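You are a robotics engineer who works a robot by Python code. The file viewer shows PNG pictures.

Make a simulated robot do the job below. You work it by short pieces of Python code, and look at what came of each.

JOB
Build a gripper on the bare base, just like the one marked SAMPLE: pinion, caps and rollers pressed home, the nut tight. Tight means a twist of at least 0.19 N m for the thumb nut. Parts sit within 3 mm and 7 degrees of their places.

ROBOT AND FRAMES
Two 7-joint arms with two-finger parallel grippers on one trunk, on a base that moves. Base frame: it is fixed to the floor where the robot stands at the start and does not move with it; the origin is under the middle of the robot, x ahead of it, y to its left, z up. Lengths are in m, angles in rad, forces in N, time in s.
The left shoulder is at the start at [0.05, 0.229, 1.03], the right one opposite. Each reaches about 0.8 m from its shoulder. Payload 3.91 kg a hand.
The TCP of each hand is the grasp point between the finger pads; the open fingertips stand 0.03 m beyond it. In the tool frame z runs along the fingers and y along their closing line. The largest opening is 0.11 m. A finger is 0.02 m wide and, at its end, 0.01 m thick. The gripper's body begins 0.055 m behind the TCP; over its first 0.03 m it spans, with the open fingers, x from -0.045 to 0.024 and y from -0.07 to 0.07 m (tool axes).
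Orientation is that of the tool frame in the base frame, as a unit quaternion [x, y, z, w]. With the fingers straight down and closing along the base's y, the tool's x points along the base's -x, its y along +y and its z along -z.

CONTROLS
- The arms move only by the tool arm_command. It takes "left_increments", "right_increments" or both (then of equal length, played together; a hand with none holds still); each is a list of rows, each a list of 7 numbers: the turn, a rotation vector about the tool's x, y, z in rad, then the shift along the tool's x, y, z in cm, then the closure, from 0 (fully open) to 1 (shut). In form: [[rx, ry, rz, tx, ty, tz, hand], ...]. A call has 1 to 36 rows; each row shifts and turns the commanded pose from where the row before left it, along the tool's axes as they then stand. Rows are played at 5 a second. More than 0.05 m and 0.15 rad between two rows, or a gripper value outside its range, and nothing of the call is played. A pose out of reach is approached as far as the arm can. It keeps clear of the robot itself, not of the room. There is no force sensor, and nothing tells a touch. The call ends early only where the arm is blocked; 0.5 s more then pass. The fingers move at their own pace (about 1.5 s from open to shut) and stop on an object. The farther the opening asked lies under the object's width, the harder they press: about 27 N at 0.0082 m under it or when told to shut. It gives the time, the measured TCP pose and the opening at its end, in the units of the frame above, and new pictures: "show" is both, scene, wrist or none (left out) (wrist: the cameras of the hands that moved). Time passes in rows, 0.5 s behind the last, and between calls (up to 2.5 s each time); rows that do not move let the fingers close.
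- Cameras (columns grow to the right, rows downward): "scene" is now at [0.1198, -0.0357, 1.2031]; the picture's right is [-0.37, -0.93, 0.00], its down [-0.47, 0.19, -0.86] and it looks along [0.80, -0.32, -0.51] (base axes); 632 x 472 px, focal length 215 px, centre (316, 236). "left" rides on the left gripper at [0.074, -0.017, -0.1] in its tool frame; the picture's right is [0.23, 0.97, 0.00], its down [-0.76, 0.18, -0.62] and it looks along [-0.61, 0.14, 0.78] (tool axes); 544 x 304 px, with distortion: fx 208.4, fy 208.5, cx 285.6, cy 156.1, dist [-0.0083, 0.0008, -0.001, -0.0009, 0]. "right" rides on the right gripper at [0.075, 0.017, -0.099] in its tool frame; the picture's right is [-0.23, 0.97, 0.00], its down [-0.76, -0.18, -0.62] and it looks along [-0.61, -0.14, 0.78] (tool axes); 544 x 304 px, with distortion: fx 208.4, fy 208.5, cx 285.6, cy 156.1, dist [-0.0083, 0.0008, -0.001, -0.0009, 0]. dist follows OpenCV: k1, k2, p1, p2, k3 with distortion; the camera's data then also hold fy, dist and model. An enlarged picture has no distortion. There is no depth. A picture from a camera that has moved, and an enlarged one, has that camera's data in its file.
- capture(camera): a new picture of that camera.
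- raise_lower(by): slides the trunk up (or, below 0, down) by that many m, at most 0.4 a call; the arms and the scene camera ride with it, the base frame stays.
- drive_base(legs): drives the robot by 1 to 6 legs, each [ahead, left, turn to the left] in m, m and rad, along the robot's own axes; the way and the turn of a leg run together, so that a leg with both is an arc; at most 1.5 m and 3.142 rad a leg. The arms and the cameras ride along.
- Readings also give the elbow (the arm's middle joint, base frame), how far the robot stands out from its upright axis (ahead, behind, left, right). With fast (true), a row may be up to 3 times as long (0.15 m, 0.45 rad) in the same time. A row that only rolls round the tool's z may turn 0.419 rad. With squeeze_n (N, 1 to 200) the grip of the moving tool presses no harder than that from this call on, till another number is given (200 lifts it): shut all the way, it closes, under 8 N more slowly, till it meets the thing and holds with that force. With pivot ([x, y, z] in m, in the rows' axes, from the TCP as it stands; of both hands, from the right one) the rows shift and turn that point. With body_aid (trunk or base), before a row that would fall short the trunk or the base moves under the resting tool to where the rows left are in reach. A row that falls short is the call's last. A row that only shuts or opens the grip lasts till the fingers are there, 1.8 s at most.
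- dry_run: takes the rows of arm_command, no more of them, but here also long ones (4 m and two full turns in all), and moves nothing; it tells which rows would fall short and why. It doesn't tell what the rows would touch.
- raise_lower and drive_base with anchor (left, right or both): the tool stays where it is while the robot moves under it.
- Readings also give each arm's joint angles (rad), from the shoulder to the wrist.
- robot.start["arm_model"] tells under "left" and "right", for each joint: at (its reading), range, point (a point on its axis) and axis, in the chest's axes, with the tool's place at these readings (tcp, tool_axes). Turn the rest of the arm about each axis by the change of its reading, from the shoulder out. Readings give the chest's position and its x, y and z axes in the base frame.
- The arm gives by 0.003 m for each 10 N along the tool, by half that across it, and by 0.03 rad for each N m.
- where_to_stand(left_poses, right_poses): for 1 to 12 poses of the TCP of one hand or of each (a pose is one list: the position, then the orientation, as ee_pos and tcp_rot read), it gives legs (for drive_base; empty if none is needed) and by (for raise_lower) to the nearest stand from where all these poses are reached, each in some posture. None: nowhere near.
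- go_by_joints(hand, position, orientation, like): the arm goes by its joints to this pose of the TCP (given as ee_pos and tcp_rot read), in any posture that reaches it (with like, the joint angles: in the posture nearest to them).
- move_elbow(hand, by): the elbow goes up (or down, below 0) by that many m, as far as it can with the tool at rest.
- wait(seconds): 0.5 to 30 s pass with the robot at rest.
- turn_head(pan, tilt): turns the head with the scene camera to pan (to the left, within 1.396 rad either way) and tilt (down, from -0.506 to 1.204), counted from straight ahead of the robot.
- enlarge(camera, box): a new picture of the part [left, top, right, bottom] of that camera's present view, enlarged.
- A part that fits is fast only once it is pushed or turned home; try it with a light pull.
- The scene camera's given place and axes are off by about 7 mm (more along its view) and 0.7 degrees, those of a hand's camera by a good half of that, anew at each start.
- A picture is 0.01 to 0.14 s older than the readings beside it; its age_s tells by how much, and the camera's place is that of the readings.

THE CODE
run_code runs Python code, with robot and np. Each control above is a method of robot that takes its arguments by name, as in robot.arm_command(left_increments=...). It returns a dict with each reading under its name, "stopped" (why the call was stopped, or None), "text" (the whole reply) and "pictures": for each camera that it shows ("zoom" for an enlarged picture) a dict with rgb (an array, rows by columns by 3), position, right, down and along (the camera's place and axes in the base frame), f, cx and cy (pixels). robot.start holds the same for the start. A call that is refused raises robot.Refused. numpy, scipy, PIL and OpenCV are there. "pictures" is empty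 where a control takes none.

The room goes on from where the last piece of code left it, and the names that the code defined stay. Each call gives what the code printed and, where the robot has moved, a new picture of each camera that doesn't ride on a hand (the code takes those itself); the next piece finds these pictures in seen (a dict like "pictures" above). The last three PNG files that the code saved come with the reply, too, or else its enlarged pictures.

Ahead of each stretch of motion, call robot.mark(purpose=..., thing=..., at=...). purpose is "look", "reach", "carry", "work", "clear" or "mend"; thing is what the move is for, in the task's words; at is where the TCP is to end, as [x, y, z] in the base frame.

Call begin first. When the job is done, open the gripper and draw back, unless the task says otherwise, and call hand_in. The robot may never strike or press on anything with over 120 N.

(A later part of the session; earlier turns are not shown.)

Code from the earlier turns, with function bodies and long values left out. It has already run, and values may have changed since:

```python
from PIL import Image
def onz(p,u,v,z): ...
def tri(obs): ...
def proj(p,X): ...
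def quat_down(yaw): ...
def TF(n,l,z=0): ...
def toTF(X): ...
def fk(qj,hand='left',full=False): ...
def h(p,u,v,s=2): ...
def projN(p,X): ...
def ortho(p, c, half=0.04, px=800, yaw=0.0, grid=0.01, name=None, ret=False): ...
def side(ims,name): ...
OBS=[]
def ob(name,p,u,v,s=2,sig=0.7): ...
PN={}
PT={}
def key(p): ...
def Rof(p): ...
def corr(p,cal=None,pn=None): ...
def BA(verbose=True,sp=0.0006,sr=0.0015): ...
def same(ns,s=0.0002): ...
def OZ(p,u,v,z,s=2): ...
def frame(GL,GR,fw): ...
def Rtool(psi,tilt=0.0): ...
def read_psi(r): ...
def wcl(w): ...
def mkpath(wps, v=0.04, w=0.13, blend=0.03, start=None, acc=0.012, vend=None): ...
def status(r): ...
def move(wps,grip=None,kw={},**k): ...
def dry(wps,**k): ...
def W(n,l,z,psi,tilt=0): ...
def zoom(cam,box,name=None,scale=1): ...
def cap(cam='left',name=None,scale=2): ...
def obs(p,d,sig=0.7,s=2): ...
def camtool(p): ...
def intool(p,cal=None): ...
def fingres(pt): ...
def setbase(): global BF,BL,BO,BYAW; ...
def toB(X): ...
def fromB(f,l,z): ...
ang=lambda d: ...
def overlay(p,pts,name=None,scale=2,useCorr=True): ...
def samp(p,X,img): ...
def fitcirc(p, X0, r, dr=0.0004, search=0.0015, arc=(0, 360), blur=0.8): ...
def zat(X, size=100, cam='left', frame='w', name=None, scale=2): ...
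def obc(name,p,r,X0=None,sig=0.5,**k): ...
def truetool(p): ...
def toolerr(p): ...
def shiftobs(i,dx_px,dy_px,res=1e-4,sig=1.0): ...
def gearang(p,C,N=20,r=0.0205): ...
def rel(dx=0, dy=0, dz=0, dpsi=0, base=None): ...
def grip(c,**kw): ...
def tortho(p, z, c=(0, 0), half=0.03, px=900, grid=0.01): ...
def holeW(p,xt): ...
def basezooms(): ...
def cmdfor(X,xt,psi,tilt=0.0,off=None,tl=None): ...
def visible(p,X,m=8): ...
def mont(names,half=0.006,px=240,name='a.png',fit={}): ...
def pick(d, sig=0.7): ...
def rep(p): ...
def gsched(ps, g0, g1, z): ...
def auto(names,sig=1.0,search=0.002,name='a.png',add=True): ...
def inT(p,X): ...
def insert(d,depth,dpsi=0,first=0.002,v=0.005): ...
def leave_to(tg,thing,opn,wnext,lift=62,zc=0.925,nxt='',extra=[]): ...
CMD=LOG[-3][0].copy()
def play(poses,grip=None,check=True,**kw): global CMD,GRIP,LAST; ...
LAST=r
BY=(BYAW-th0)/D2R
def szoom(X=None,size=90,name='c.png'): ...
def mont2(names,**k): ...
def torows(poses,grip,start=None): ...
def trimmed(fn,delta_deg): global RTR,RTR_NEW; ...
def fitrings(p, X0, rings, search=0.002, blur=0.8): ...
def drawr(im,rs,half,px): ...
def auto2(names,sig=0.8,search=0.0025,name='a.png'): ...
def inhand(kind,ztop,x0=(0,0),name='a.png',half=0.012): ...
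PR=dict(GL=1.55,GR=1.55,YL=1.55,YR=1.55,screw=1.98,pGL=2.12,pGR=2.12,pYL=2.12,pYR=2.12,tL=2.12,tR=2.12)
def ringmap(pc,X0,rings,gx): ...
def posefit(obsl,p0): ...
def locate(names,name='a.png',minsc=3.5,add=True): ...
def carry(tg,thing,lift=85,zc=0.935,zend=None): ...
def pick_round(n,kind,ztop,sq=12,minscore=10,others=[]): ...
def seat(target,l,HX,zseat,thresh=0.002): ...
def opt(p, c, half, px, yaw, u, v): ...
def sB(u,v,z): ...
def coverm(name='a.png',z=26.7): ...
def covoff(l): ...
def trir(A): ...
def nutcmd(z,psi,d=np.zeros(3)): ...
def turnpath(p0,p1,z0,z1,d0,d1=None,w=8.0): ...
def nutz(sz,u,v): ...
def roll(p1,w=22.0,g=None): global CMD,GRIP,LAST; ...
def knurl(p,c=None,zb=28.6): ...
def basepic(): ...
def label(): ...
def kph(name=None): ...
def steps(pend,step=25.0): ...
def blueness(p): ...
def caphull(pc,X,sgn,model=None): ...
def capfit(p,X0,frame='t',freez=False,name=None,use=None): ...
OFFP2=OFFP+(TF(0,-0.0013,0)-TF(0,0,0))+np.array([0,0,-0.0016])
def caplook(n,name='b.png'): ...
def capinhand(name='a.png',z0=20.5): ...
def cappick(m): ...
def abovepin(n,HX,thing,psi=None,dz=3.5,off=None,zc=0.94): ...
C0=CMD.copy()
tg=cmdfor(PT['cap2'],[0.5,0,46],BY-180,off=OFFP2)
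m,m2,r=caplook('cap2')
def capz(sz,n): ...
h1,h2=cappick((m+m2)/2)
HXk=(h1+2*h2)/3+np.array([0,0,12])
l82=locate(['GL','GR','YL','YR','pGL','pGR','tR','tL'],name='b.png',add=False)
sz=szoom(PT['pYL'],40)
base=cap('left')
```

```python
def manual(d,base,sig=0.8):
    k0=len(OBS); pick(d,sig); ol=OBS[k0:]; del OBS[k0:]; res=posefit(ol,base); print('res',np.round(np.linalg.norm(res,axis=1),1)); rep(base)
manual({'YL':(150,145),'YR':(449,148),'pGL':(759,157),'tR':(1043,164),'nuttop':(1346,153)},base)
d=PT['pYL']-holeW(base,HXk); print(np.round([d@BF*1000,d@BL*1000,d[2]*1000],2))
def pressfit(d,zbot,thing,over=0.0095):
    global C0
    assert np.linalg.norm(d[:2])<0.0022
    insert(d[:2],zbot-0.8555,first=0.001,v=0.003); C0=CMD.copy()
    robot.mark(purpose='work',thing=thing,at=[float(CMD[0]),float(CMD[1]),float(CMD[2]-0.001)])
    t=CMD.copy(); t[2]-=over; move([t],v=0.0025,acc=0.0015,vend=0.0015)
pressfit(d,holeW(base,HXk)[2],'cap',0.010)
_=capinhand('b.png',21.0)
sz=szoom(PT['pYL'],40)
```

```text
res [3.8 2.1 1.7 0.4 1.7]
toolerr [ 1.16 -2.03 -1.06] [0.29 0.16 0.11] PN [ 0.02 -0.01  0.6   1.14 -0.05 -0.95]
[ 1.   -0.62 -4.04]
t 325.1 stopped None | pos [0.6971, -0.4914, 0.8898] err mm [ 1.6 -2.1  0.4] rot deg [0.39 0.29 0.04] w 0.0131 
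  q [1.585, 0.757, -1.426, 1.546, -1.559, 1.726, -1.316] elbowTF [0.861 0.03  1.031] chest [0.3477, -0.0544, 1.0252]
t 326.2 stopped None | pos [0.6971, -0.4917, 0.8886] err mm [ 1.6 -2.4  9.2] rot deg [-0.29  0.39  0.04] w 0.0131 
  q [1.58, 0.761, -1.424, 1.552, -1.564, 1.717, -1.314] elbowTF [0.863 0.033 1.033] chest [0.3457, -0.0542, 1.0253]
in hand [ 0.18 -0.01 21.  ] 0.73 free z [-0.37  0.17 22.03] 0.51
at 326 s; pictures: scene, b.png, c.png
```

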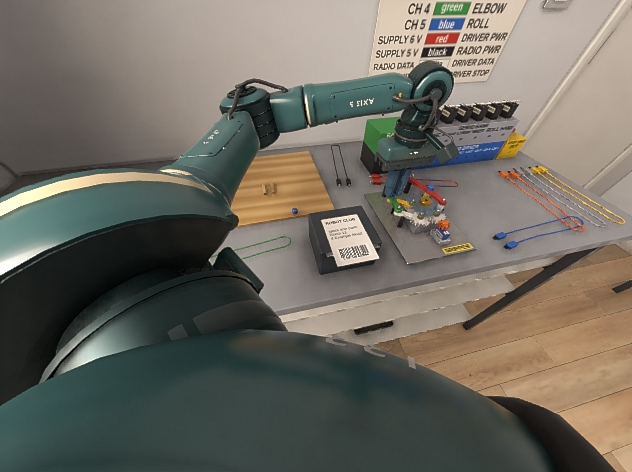

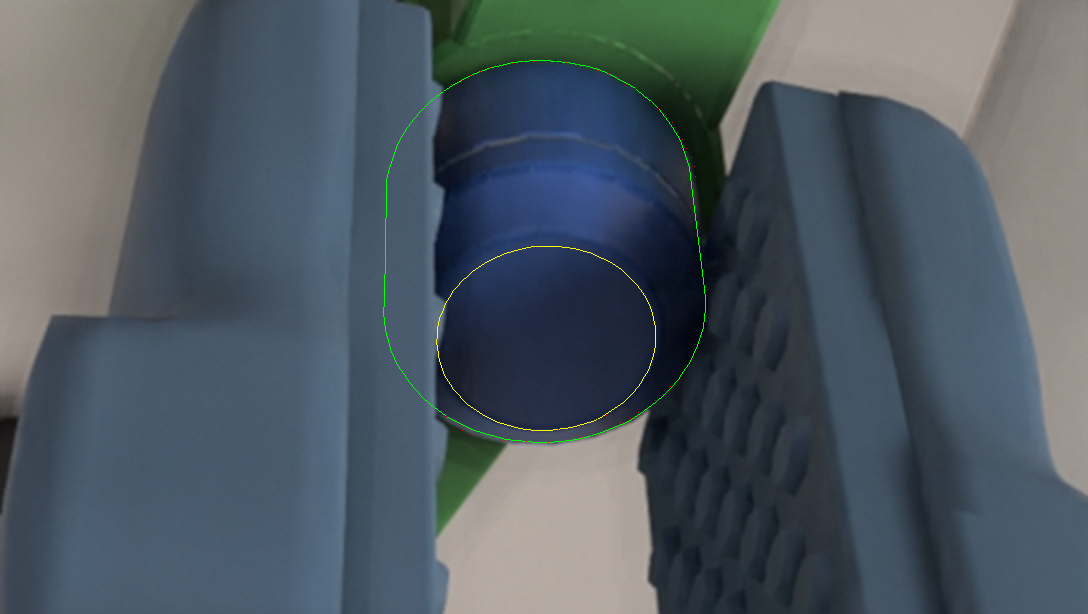

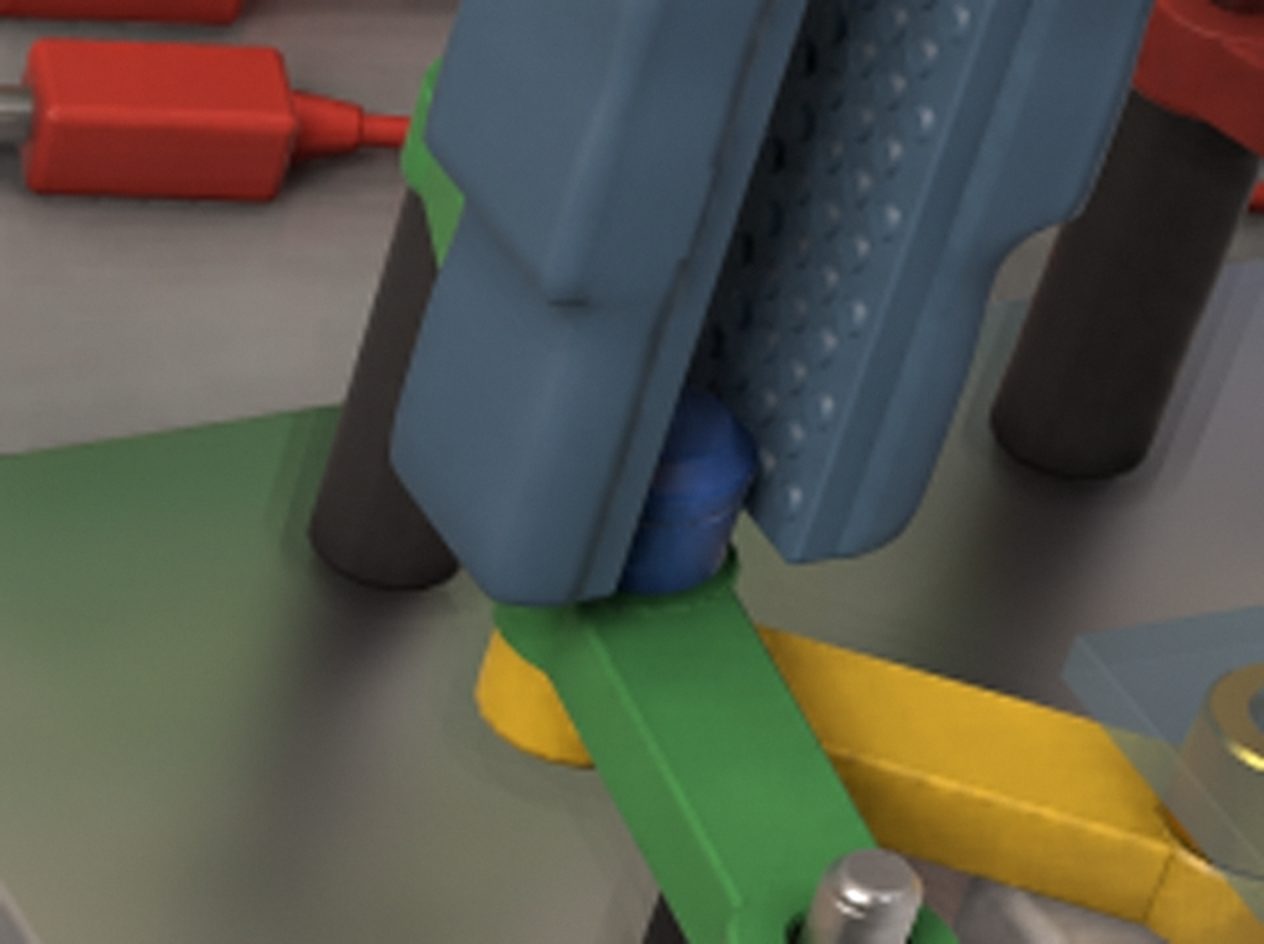

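```python
zpress=LAST['left']['ee_pos'][2] if 'left' in LAST else None
def pull(up=0.003):
    t=C0.copy(); t[2]+=up; move([t],v=0.004,acc=0.002,vend=0.0015)
pull(0.003)
_=capinhand('b.png',21.0)
sz=szoom(PT['pYL'],40)
```

```text
t 327.5 stopped None | pos [0.6974, -0.4921, 0.889] err mm [ 1.9 -2.8 -3.4] rot deg [0.16 0.32 0.04] w 0.0131 
  q [1.583, 0.759, -1.422, 1.55, -1.559, 1.724, -1.314] elbowTF [0.865 0.03  1.032] chest [0.3467, -0.054, 1.025]
in hand [ 0.2  -0.03 21.  ] 0.87 free z [-0.26  0.12 21.86] 0.51
at 328 s; pictures: scene, b.png, c.png
```

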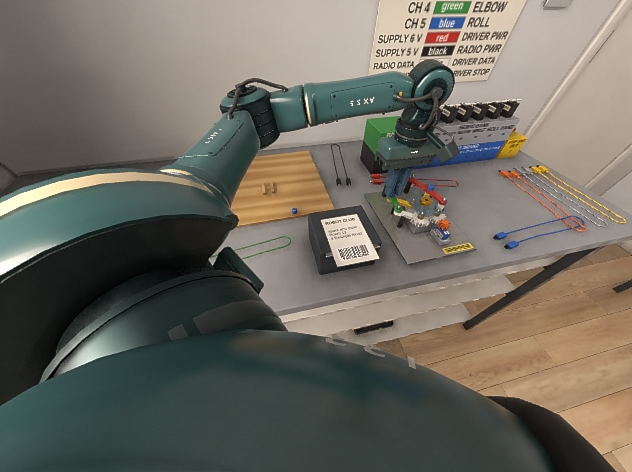

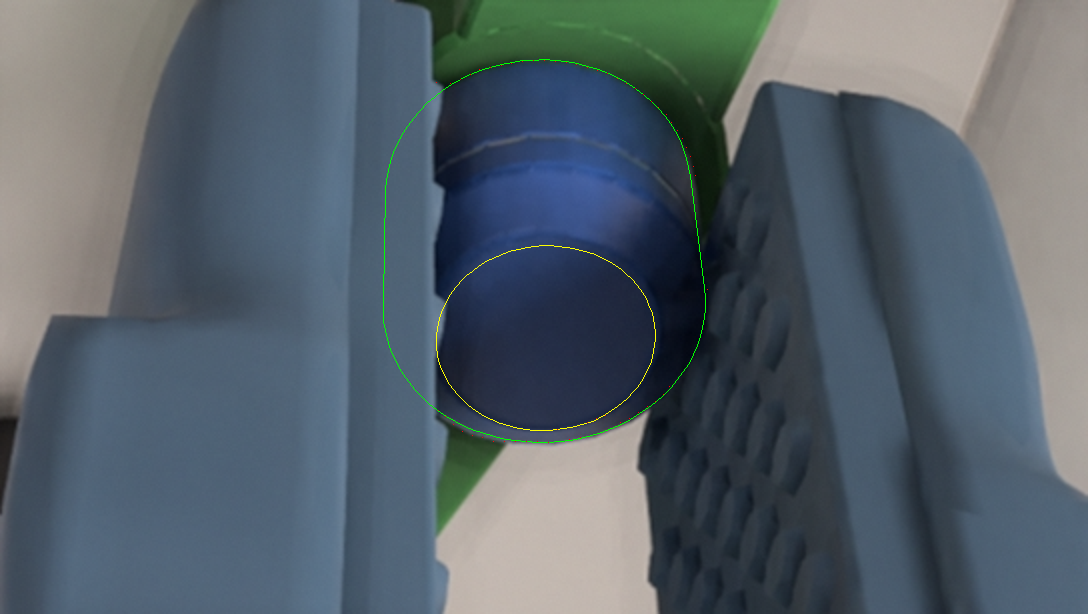

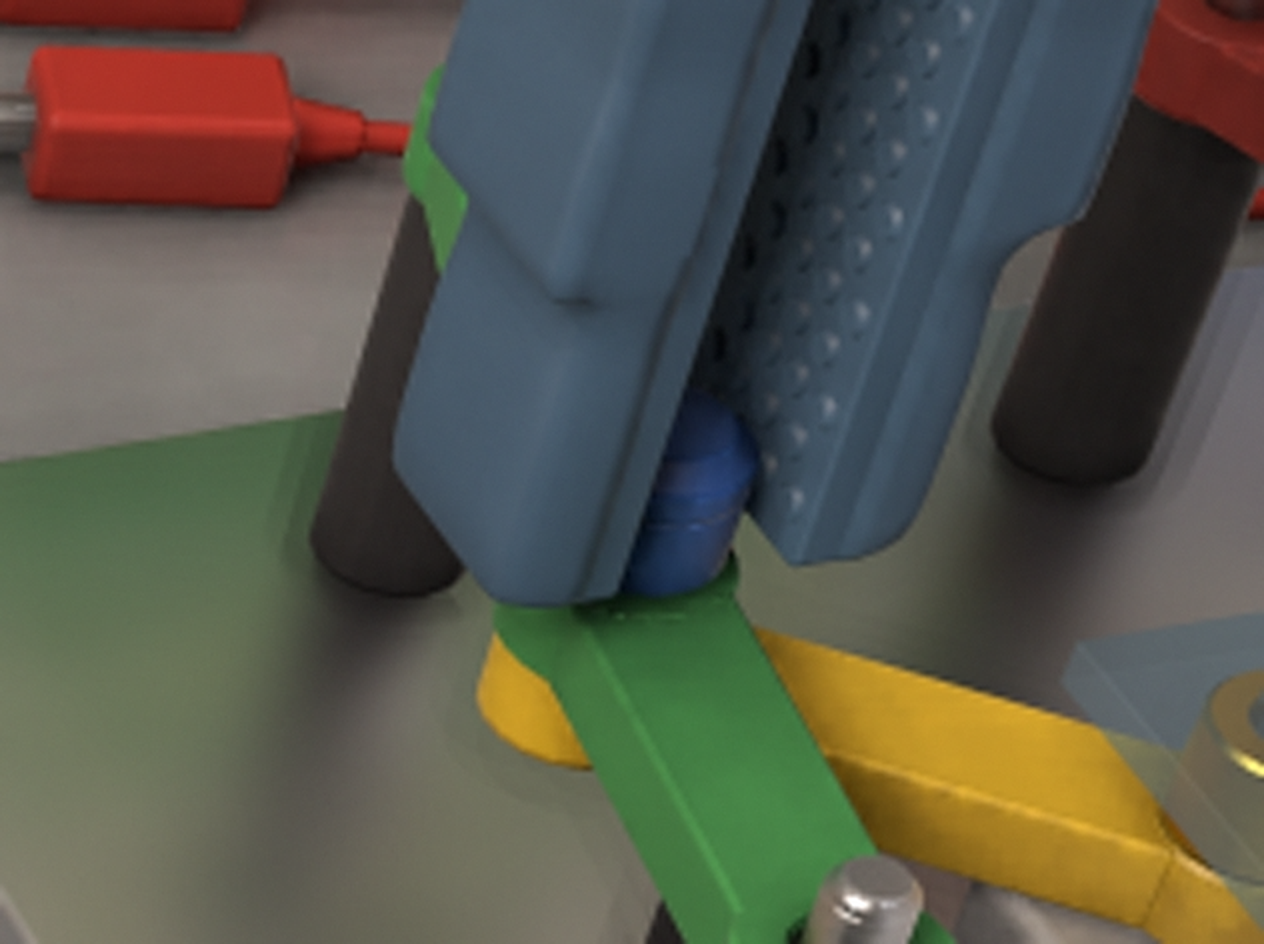

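```python
OFFP2=np.array([0.0025,-0.0021,-0.0036])
tg=cmdfor(PT['cap1'],[0.5,0,46],-166,off=OFFP2); print(tg)
leave_to(tg,'cap',0.022,0.028,lift=50,zc=0.925,nxt='cap')
m,m2,r=caplook('cap1')
sz=szoom(fromB(60,20,858),70); capz(sz,'pYL'); capz(sz,'pYR')
```

```text
[   1.1514   -0.0241    0.8701 -166.        0.    ]
t 328.1 stopped None | pos [0.6972, -0.4906, 0.8909] err mm [ 1.7 -1.3 -1.5] rot deg [-0.11  0.02  0.04] w 0.0219 
  q [1.587, 0.761, -1.422, 1.557, -1.562, 1.728, -1.311] elbowTF [0.863 0.032 1.034] chest [0.3469, -0.0537, 1.0252]
23 rows: every row is in reach
t 333.1 stopped None | pos [1.1501, -0.025, 0.8645] err mm [-1.3 -0.9 -5.6] rot deg [ 0.23 -0.01 -0.08] w 0.0281 
  q [1.501, 1.777, -1.396, 0.862, -1.634, 1.662, -2.8] elbowTF [0.809 0.325 1.03 ] chest [0.3464, -0.0542, 1.0228]
prior [-3.2  -1.79 45.96] fit [-3.47 -0.83 45.96] 0.5 free z [-2.91 -1.01 44.87] 0.55
pYL cap top [ 78.32  52.32 867.77] pin [ 78.41  52.43 861.45] 0.47
pYR cap top [ 78.25 -52.25 867.1 ] pin [ 78.17 -52.33 861.32] 0.48
at 333 s; pictures: scene, a.png, b.png, c.png
```

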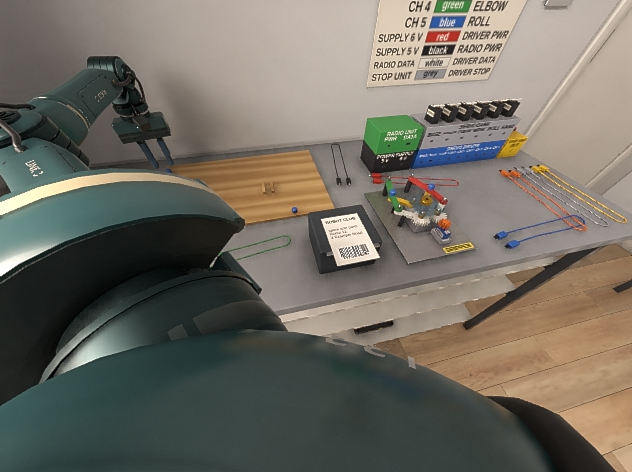

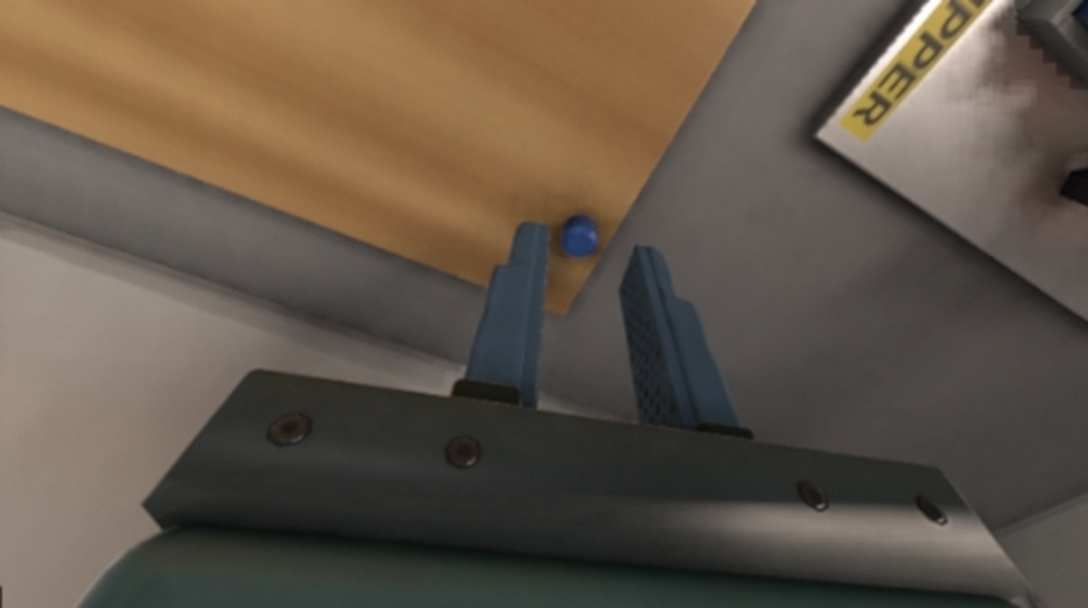

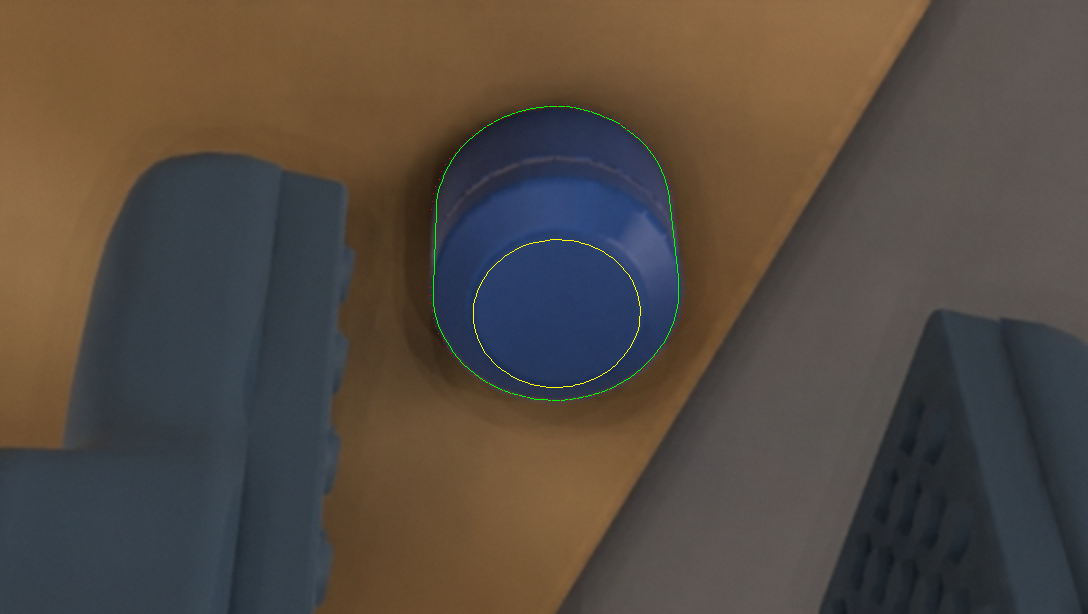

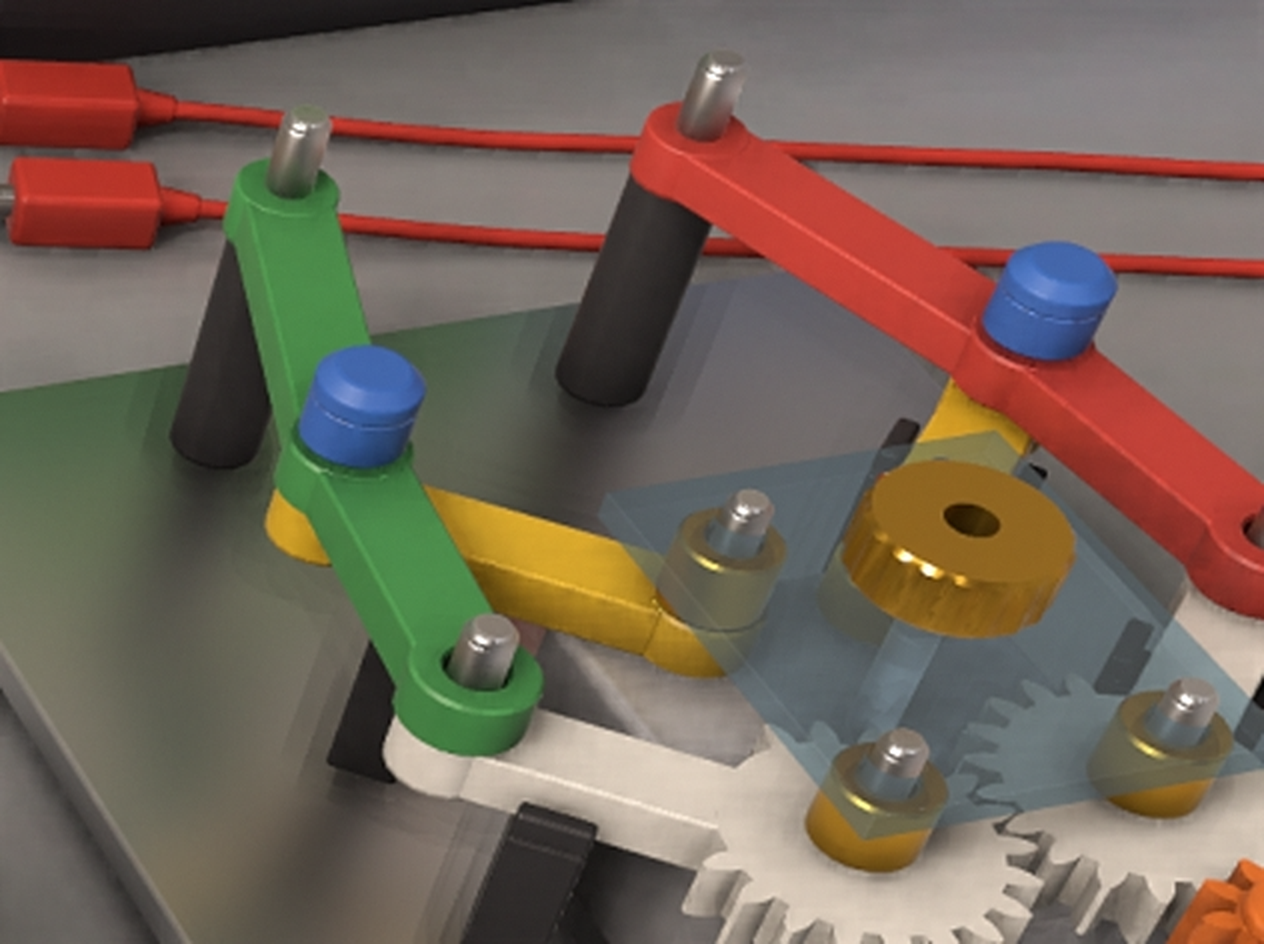

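```python
h1,h2=cappick((m+m2)/2+np.array([0,0,0.4]))
HXk=(h1+2*h2)/3+np.array([0,0,12]); print(HXk)
assert np.linalg.norm(HXk-np.array([0.3,0,33]))<2.5
OFFB2=np.array([0.0014,-0.0025,-0.0014])
abovepin('pGR',HXk,'cap',psi=-172)
base=cap('left'); PN.pop(key(base),None)
mont2(['GL','GR','YL','YR','nuttop','pGL','tR','tL'],half=0.005,px=300,name='b.png')
sz=szoom(PT['pGR'],40)
```

```text
t 334.4 stopped None | pos [1.1548, -0.0262, 0.8398] err mm [-0.3 -1.  -5. ] rot deg [ 0.23 -0.01 -0.08] w 0.0281 
  q [1.484, 1.761, -1.492, 0.833, -1.557, 1.576, -2.812] elbowTF [0.81  0.324 1.029] chest [0.3464, -0.0543, 1.0228]
t 335.1 stopped None | pos [1.1547, -0.026, 0.8398] err mm [-0.4 -0.8 -5. ] rot deg [ 0.23 -0.01  0.5 ] w 0.0131 
  q [1.482, 1.763, -1.492, 0.833, -1.557, 1.576, -2.803] elbowTF [0.81  0.324 1.029] chest [0.3464, -0.0542, 1.0228]
in hand [ 0.57  0.13 20.5 ] 0.5 free z [ 0.97 -0.03 19.79] 0.25
[ 0.8351  0.0239 32.0264]
t 341.0 stopped None | pos [0.6205, -0.5854, 0.8978] err mm [ 0.8 -3.  -0.5] rot deg [-0.02 -0.23  0.41] w 0.013 
  q [1.614, 0.349, -1.436, 1.079, -1.609, 1.724, -1.248] elbowTF [ 0.8  -0.08  1.04] chest [0.3463, -0.0539, 1.0268]
at 341 s; pictures: scene, a.png, b.png, c.png
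```

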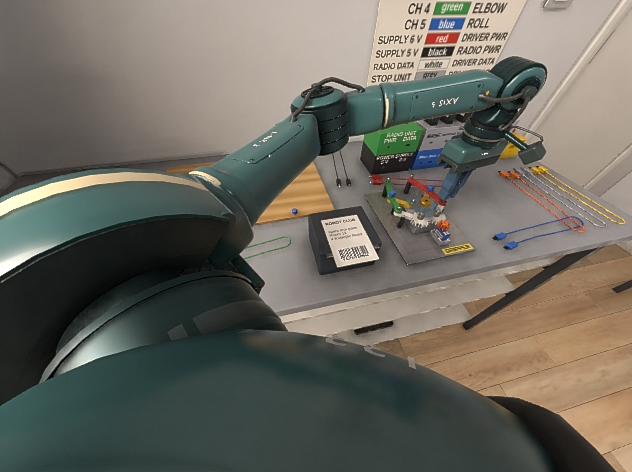

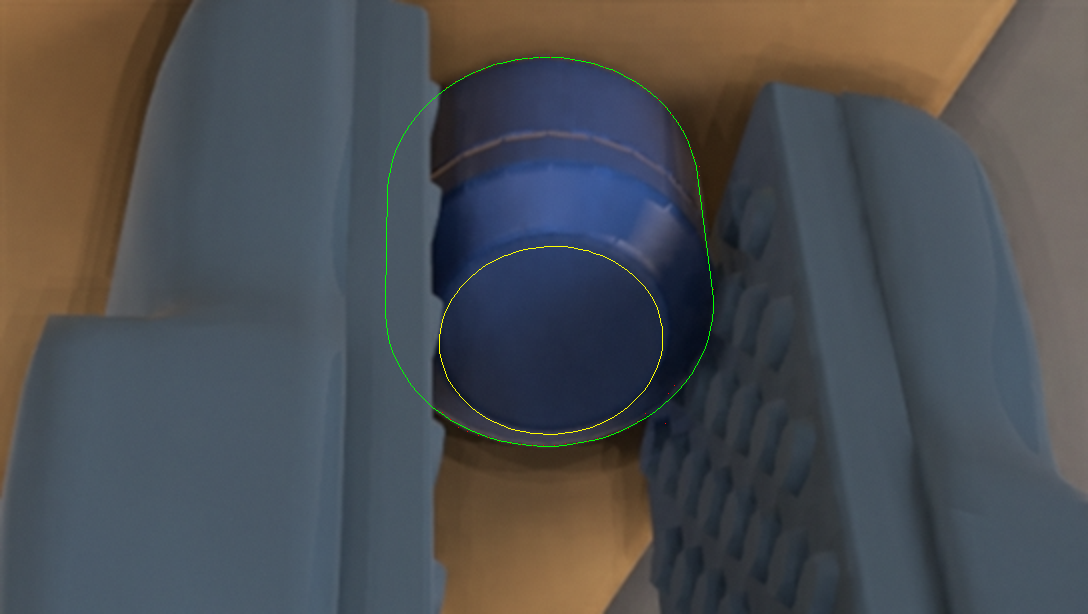

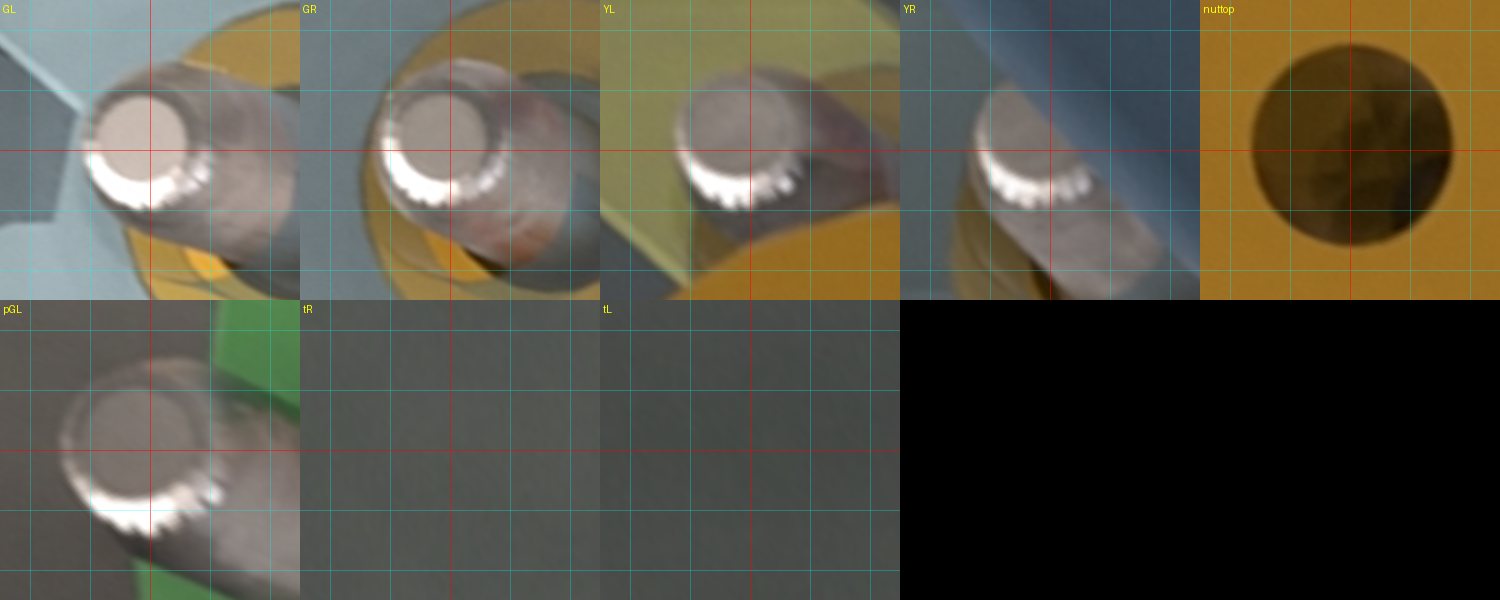

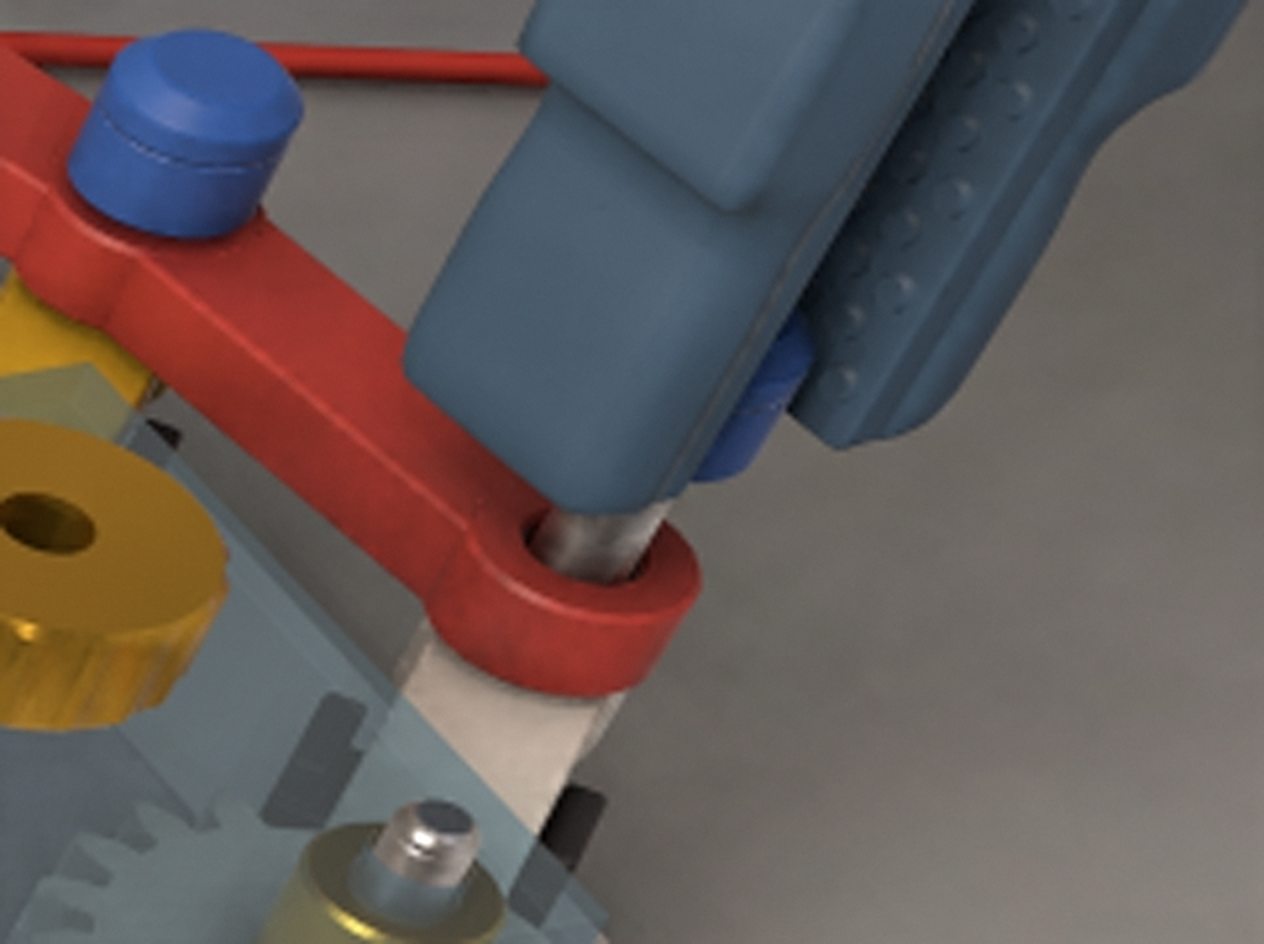

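```python
PT['nuttop']=fromB(25,0,873.4)
manual({'GL':(141,139),'GR':(442,137),'YL':(737,133),'YR':(1035,133),'pGL':(135,442)},base)
d=PT['pGR']-holeW(base,HXk); print(np.round([d@BF*1000,d@BL*1000,d[2]*1000],2))
pressfit(d,holeW(base,HXk)[2],'cap',0.010)
_=capinhand('a.png',20.0)
pull(0.003)
_=capinhand('b.png',20.0)
sz=szoom(PT['pGR'],40)
```

```text
res [0.4 0.1 0.8 0.8 0.8]
toolerr [ 1.85 -2.59 -0.94] [ 0.18 -0.26  0.35] PN [-0.36  0.02 -0.21  0.49  0.95 -1.99]
[-0.53 -0.11 -3.96]
t 342.2 stopped None | pos [0.6202, -0.5852, 0.8866] err mm [ 1.  -2.9 -1.9] rot deg [ 0.1  -0.24  0.41] w 0.013 
  q [1.599, 0.351, -1.44, 1.087, -1.616, 1.709, -1.244] elbowTF [ 0.801 -0.076  1.039] chest [0.3463, -0.0539, 1.0268]
t 343.3 stopped None | pos [0.6202, -0.5849, 0.8861] err mm [ 1.  -2.6  7.6] rot deg [-0.25 -0.21  0.3 ] w 0.013 
  q [1.593, 0.353, -1.442, 1.091, -1.62, 1.7, -1.244] elbowTF [ 0.799 -0.075  1.036] chest [0.3462, -0.0525, 1.0279]
in hand [ 0.91 -0.   20.  ] 0.84 free z [ 1.14 -0.06 19.61] 0.68
t 344.5 stopped None | pos [0.6202, -0.5851, 0.8864] err mm [ 1.  -2.8 -5.1] rot deg [ 0.21 -0.25  0.41] w 0.013 
  q [1.599, 0.351, -1.442, 1.087, -1.614, 1.709, -1.246] elbowTF [ 0.8   -0.077  1.039] chest [0.3478, -0.055, 1.0278]
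in hand [ 0.9   0.01 20.  ] 0.81 free z [ 1.12 -0.06 19.63] 0.63
at 345 s; pictures: scene, a.png, b.png, c.png
```

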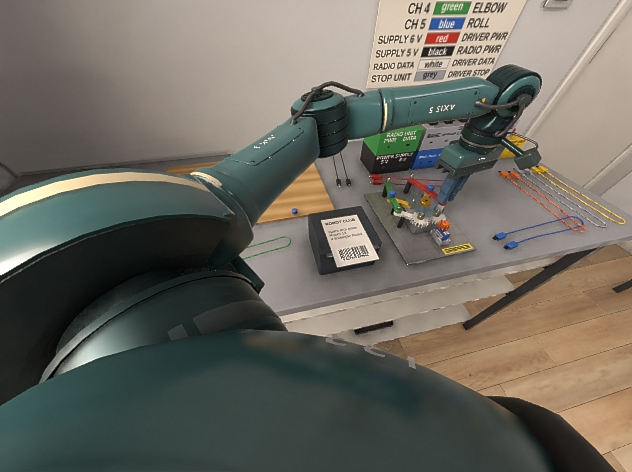

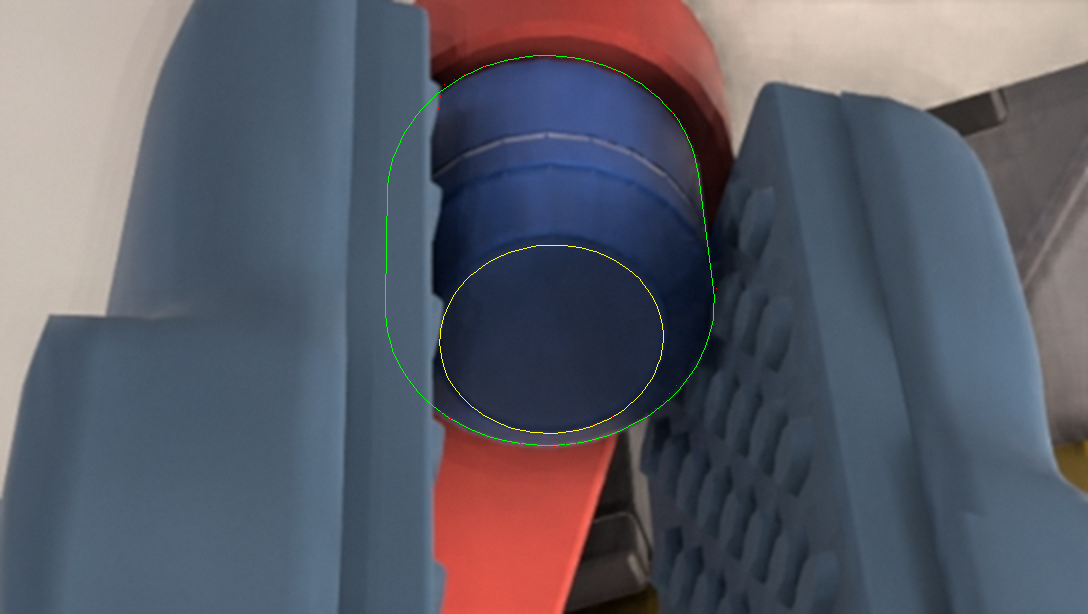

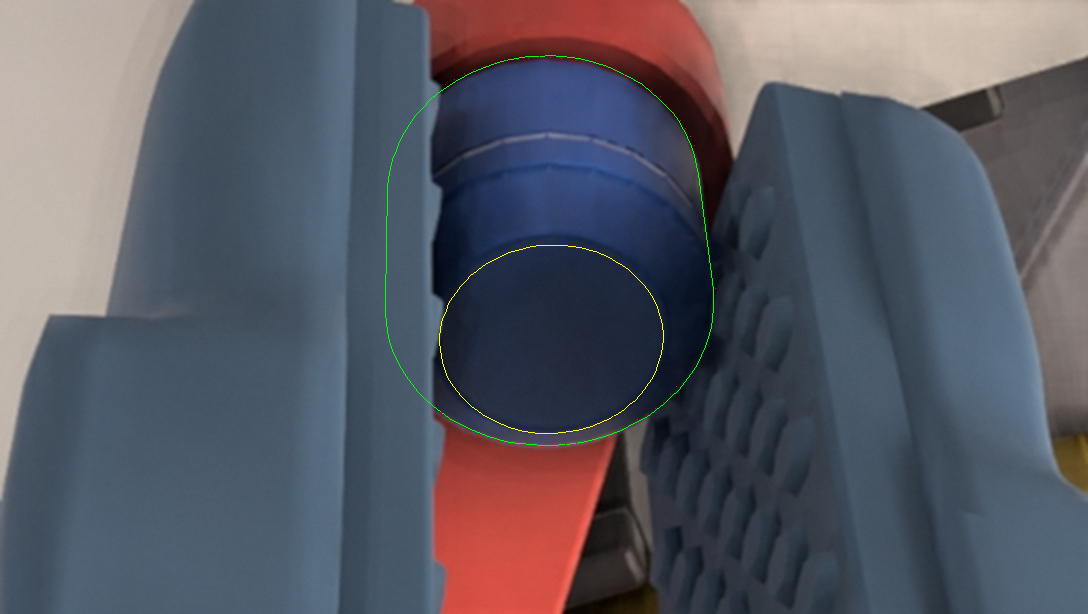

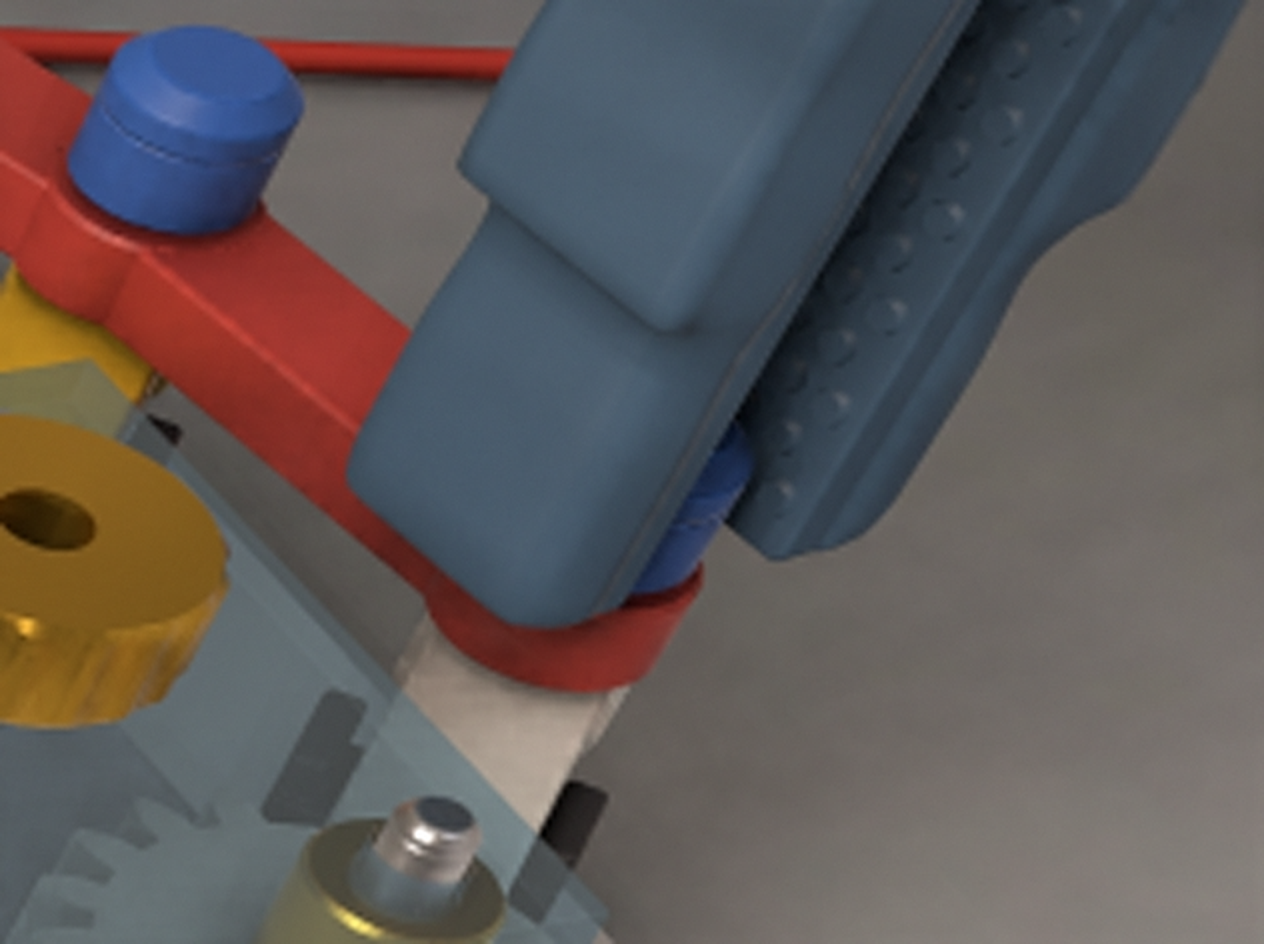

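```python
PT['cap4'][2]=0.8205; print(toTF(PT['cap4']))
tg=cmdfor(PT['cap4'],[0.5,0,46],-172,off=np.array([0.0020,-0.0022,-0.0022])); print(tg)
leave_to(tg,'cap',0.022,0.028,lift=52,zc=0.935,nxt='cap')
m,m2,r=caplook('cap4')
sz=szoom(fromB(55,-5,858),85); capz(sz,'pYL'); capz(sz,'pYR'); capz(sz,'pGR')
```

```text
[ 0.8532 -0.0266  0.8205]
[   0.8048   -0.278     0.8687 -172.        0.    ]
t 345.1 stopped None | pos [0.6206, -0.5851, 0.8907] err mm [ 1.4 -2.8 -0.8] rot deg [-0.02 -0.23  0.41] w 0.0222 
  q [1.602, 0.351, -1.44, 1.086, -1.614, 1.71, -1.246] elbowTF [ 0.801 -0.076  1.042] chest [0.3477, -0.0546, 1.028]
16 rows: every row is in reach
t 348.7 stopped None | pos [0.8045, -0.2804, 0.8652] err mm [-0.3 -2.4 -3.5] rot deg [-0.02 -0.23  0.41] w 0.0283 
  q [1.541, 1.555, -1.438, 2.152, -1.518, 1.658, -1.381] elbowTF [0.845 0.271 1.028] chest [0.3477, -0.0546, 1.0282]
prior [-0.67  1.16 46.22] fit [-1.18 -0.06 46.22] 0.48 free z [-1.04 -0.11 45.94] 0.6
pYL cap top [ 78.34  52.35 867.77] pin [ 78.41  52.43 861.45] 0.49
pYR cap top [ 78.28 -52.23 867.08] pin [ 78.17 -52.33 861.32] 0.47
pGR cap top [ 31.84 -58.65 868.17] pin [ 31.78 -58.7  861.36] 0.46
at 349 s; pictures: scene, a.png, b.png, c.png
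```

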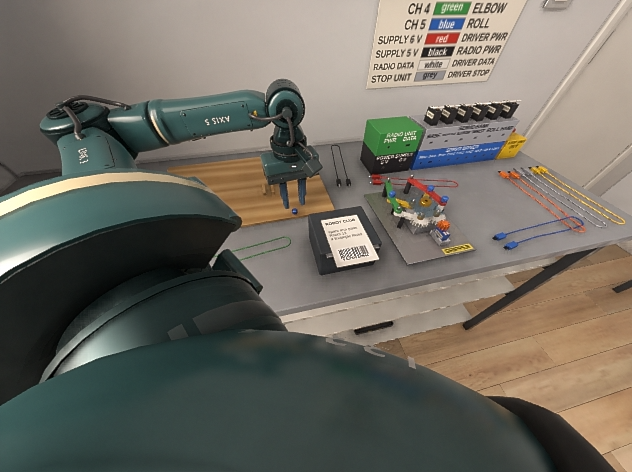

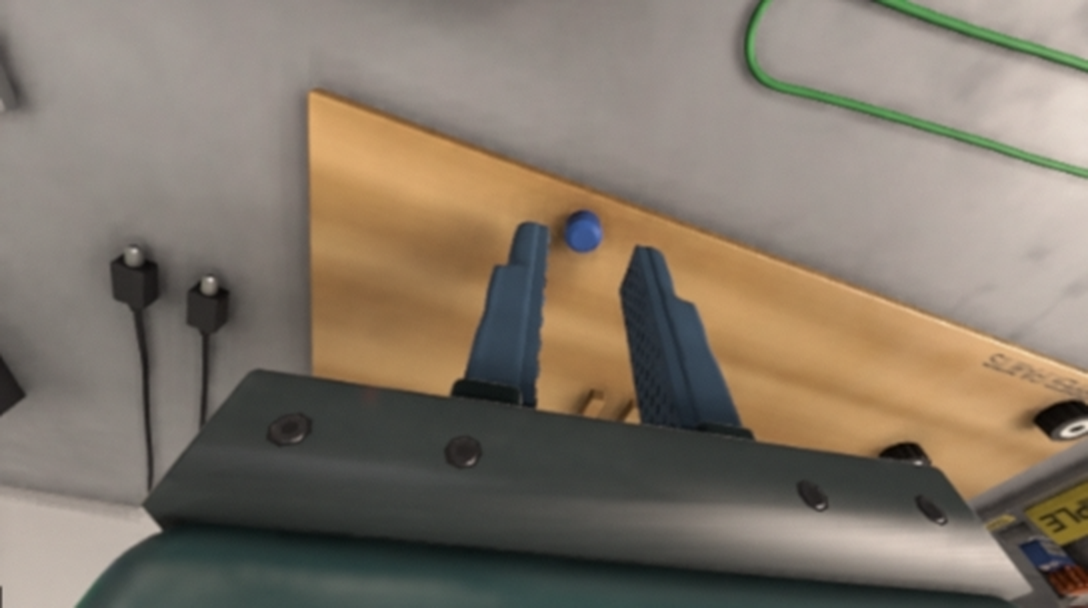

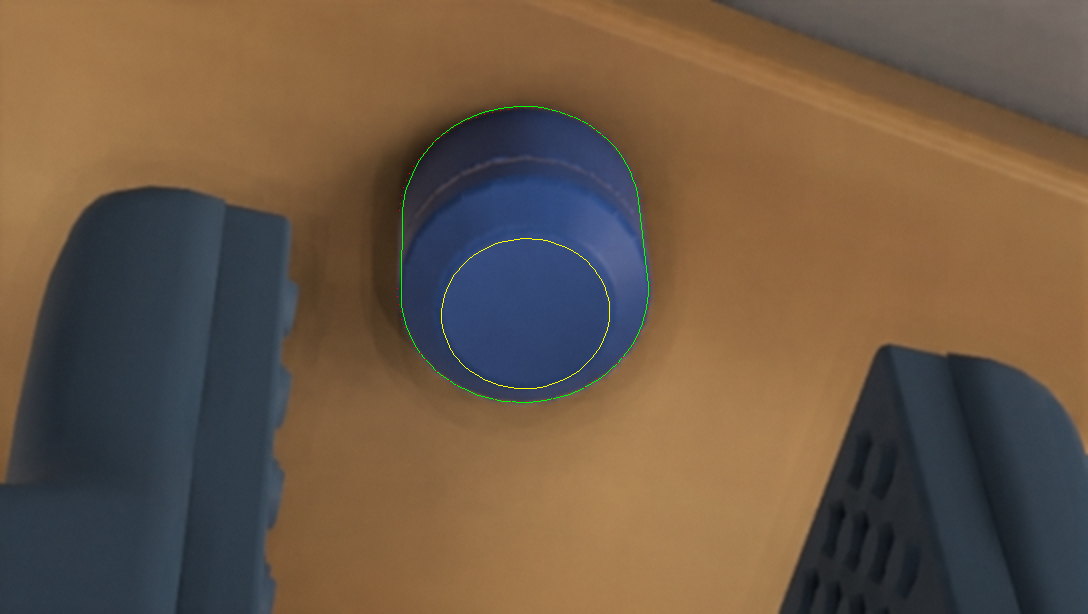

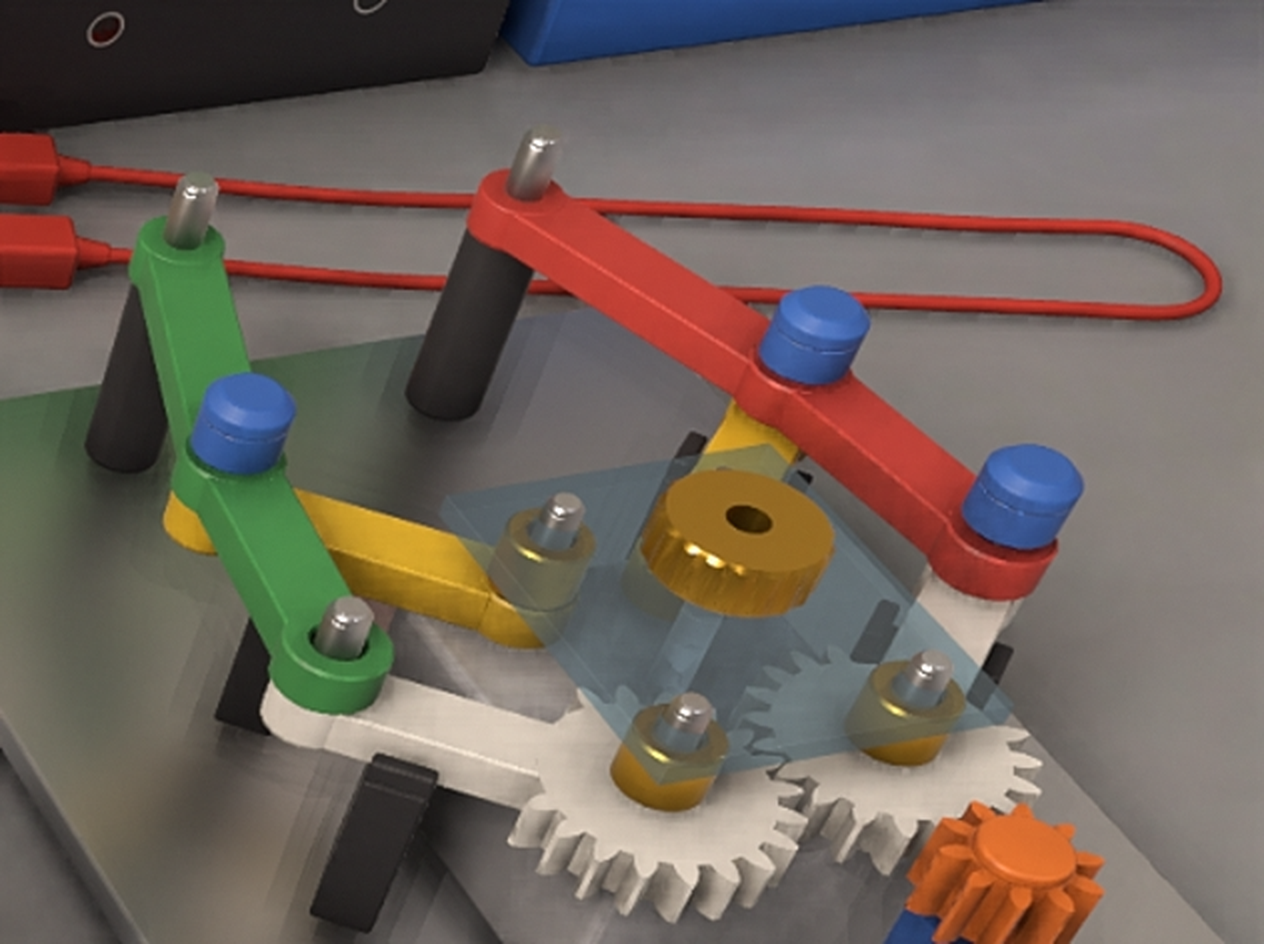

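```python
ims=[]
for n in ('pYL','pYR','pGR'):
    p=zat(PT[n]-np.array([0,0,0.006]),26,'scene'); ims.append(Image.fromarray(p['rgb']))
side(ims,'a.png')
ims=[]
for nm in ('sC','sA','zs'):
    p=globals()[nm]
    for n in ('s_capGL','s_capYL','s_capGR','s_capYR'):
        u,v=projN(corr(p),PT[n]-np.array([0,0,0.010])); hw=p['f']*0.022/np.linalg.norm(PT[n]-p['position'])
        if hw<u<632-hw and hw<v<472-hw: ims.append(Image.fromarray(p['rgb']).crop((int(u-hw),int(v-hw),int(u+hw),int(v+hw))).resize((300,300),Image.BICUBIC))
side(ims[:6],'b.png'); print(len(ims))
```

```text
11
at 349 s; pictures: a.png, b.png
```

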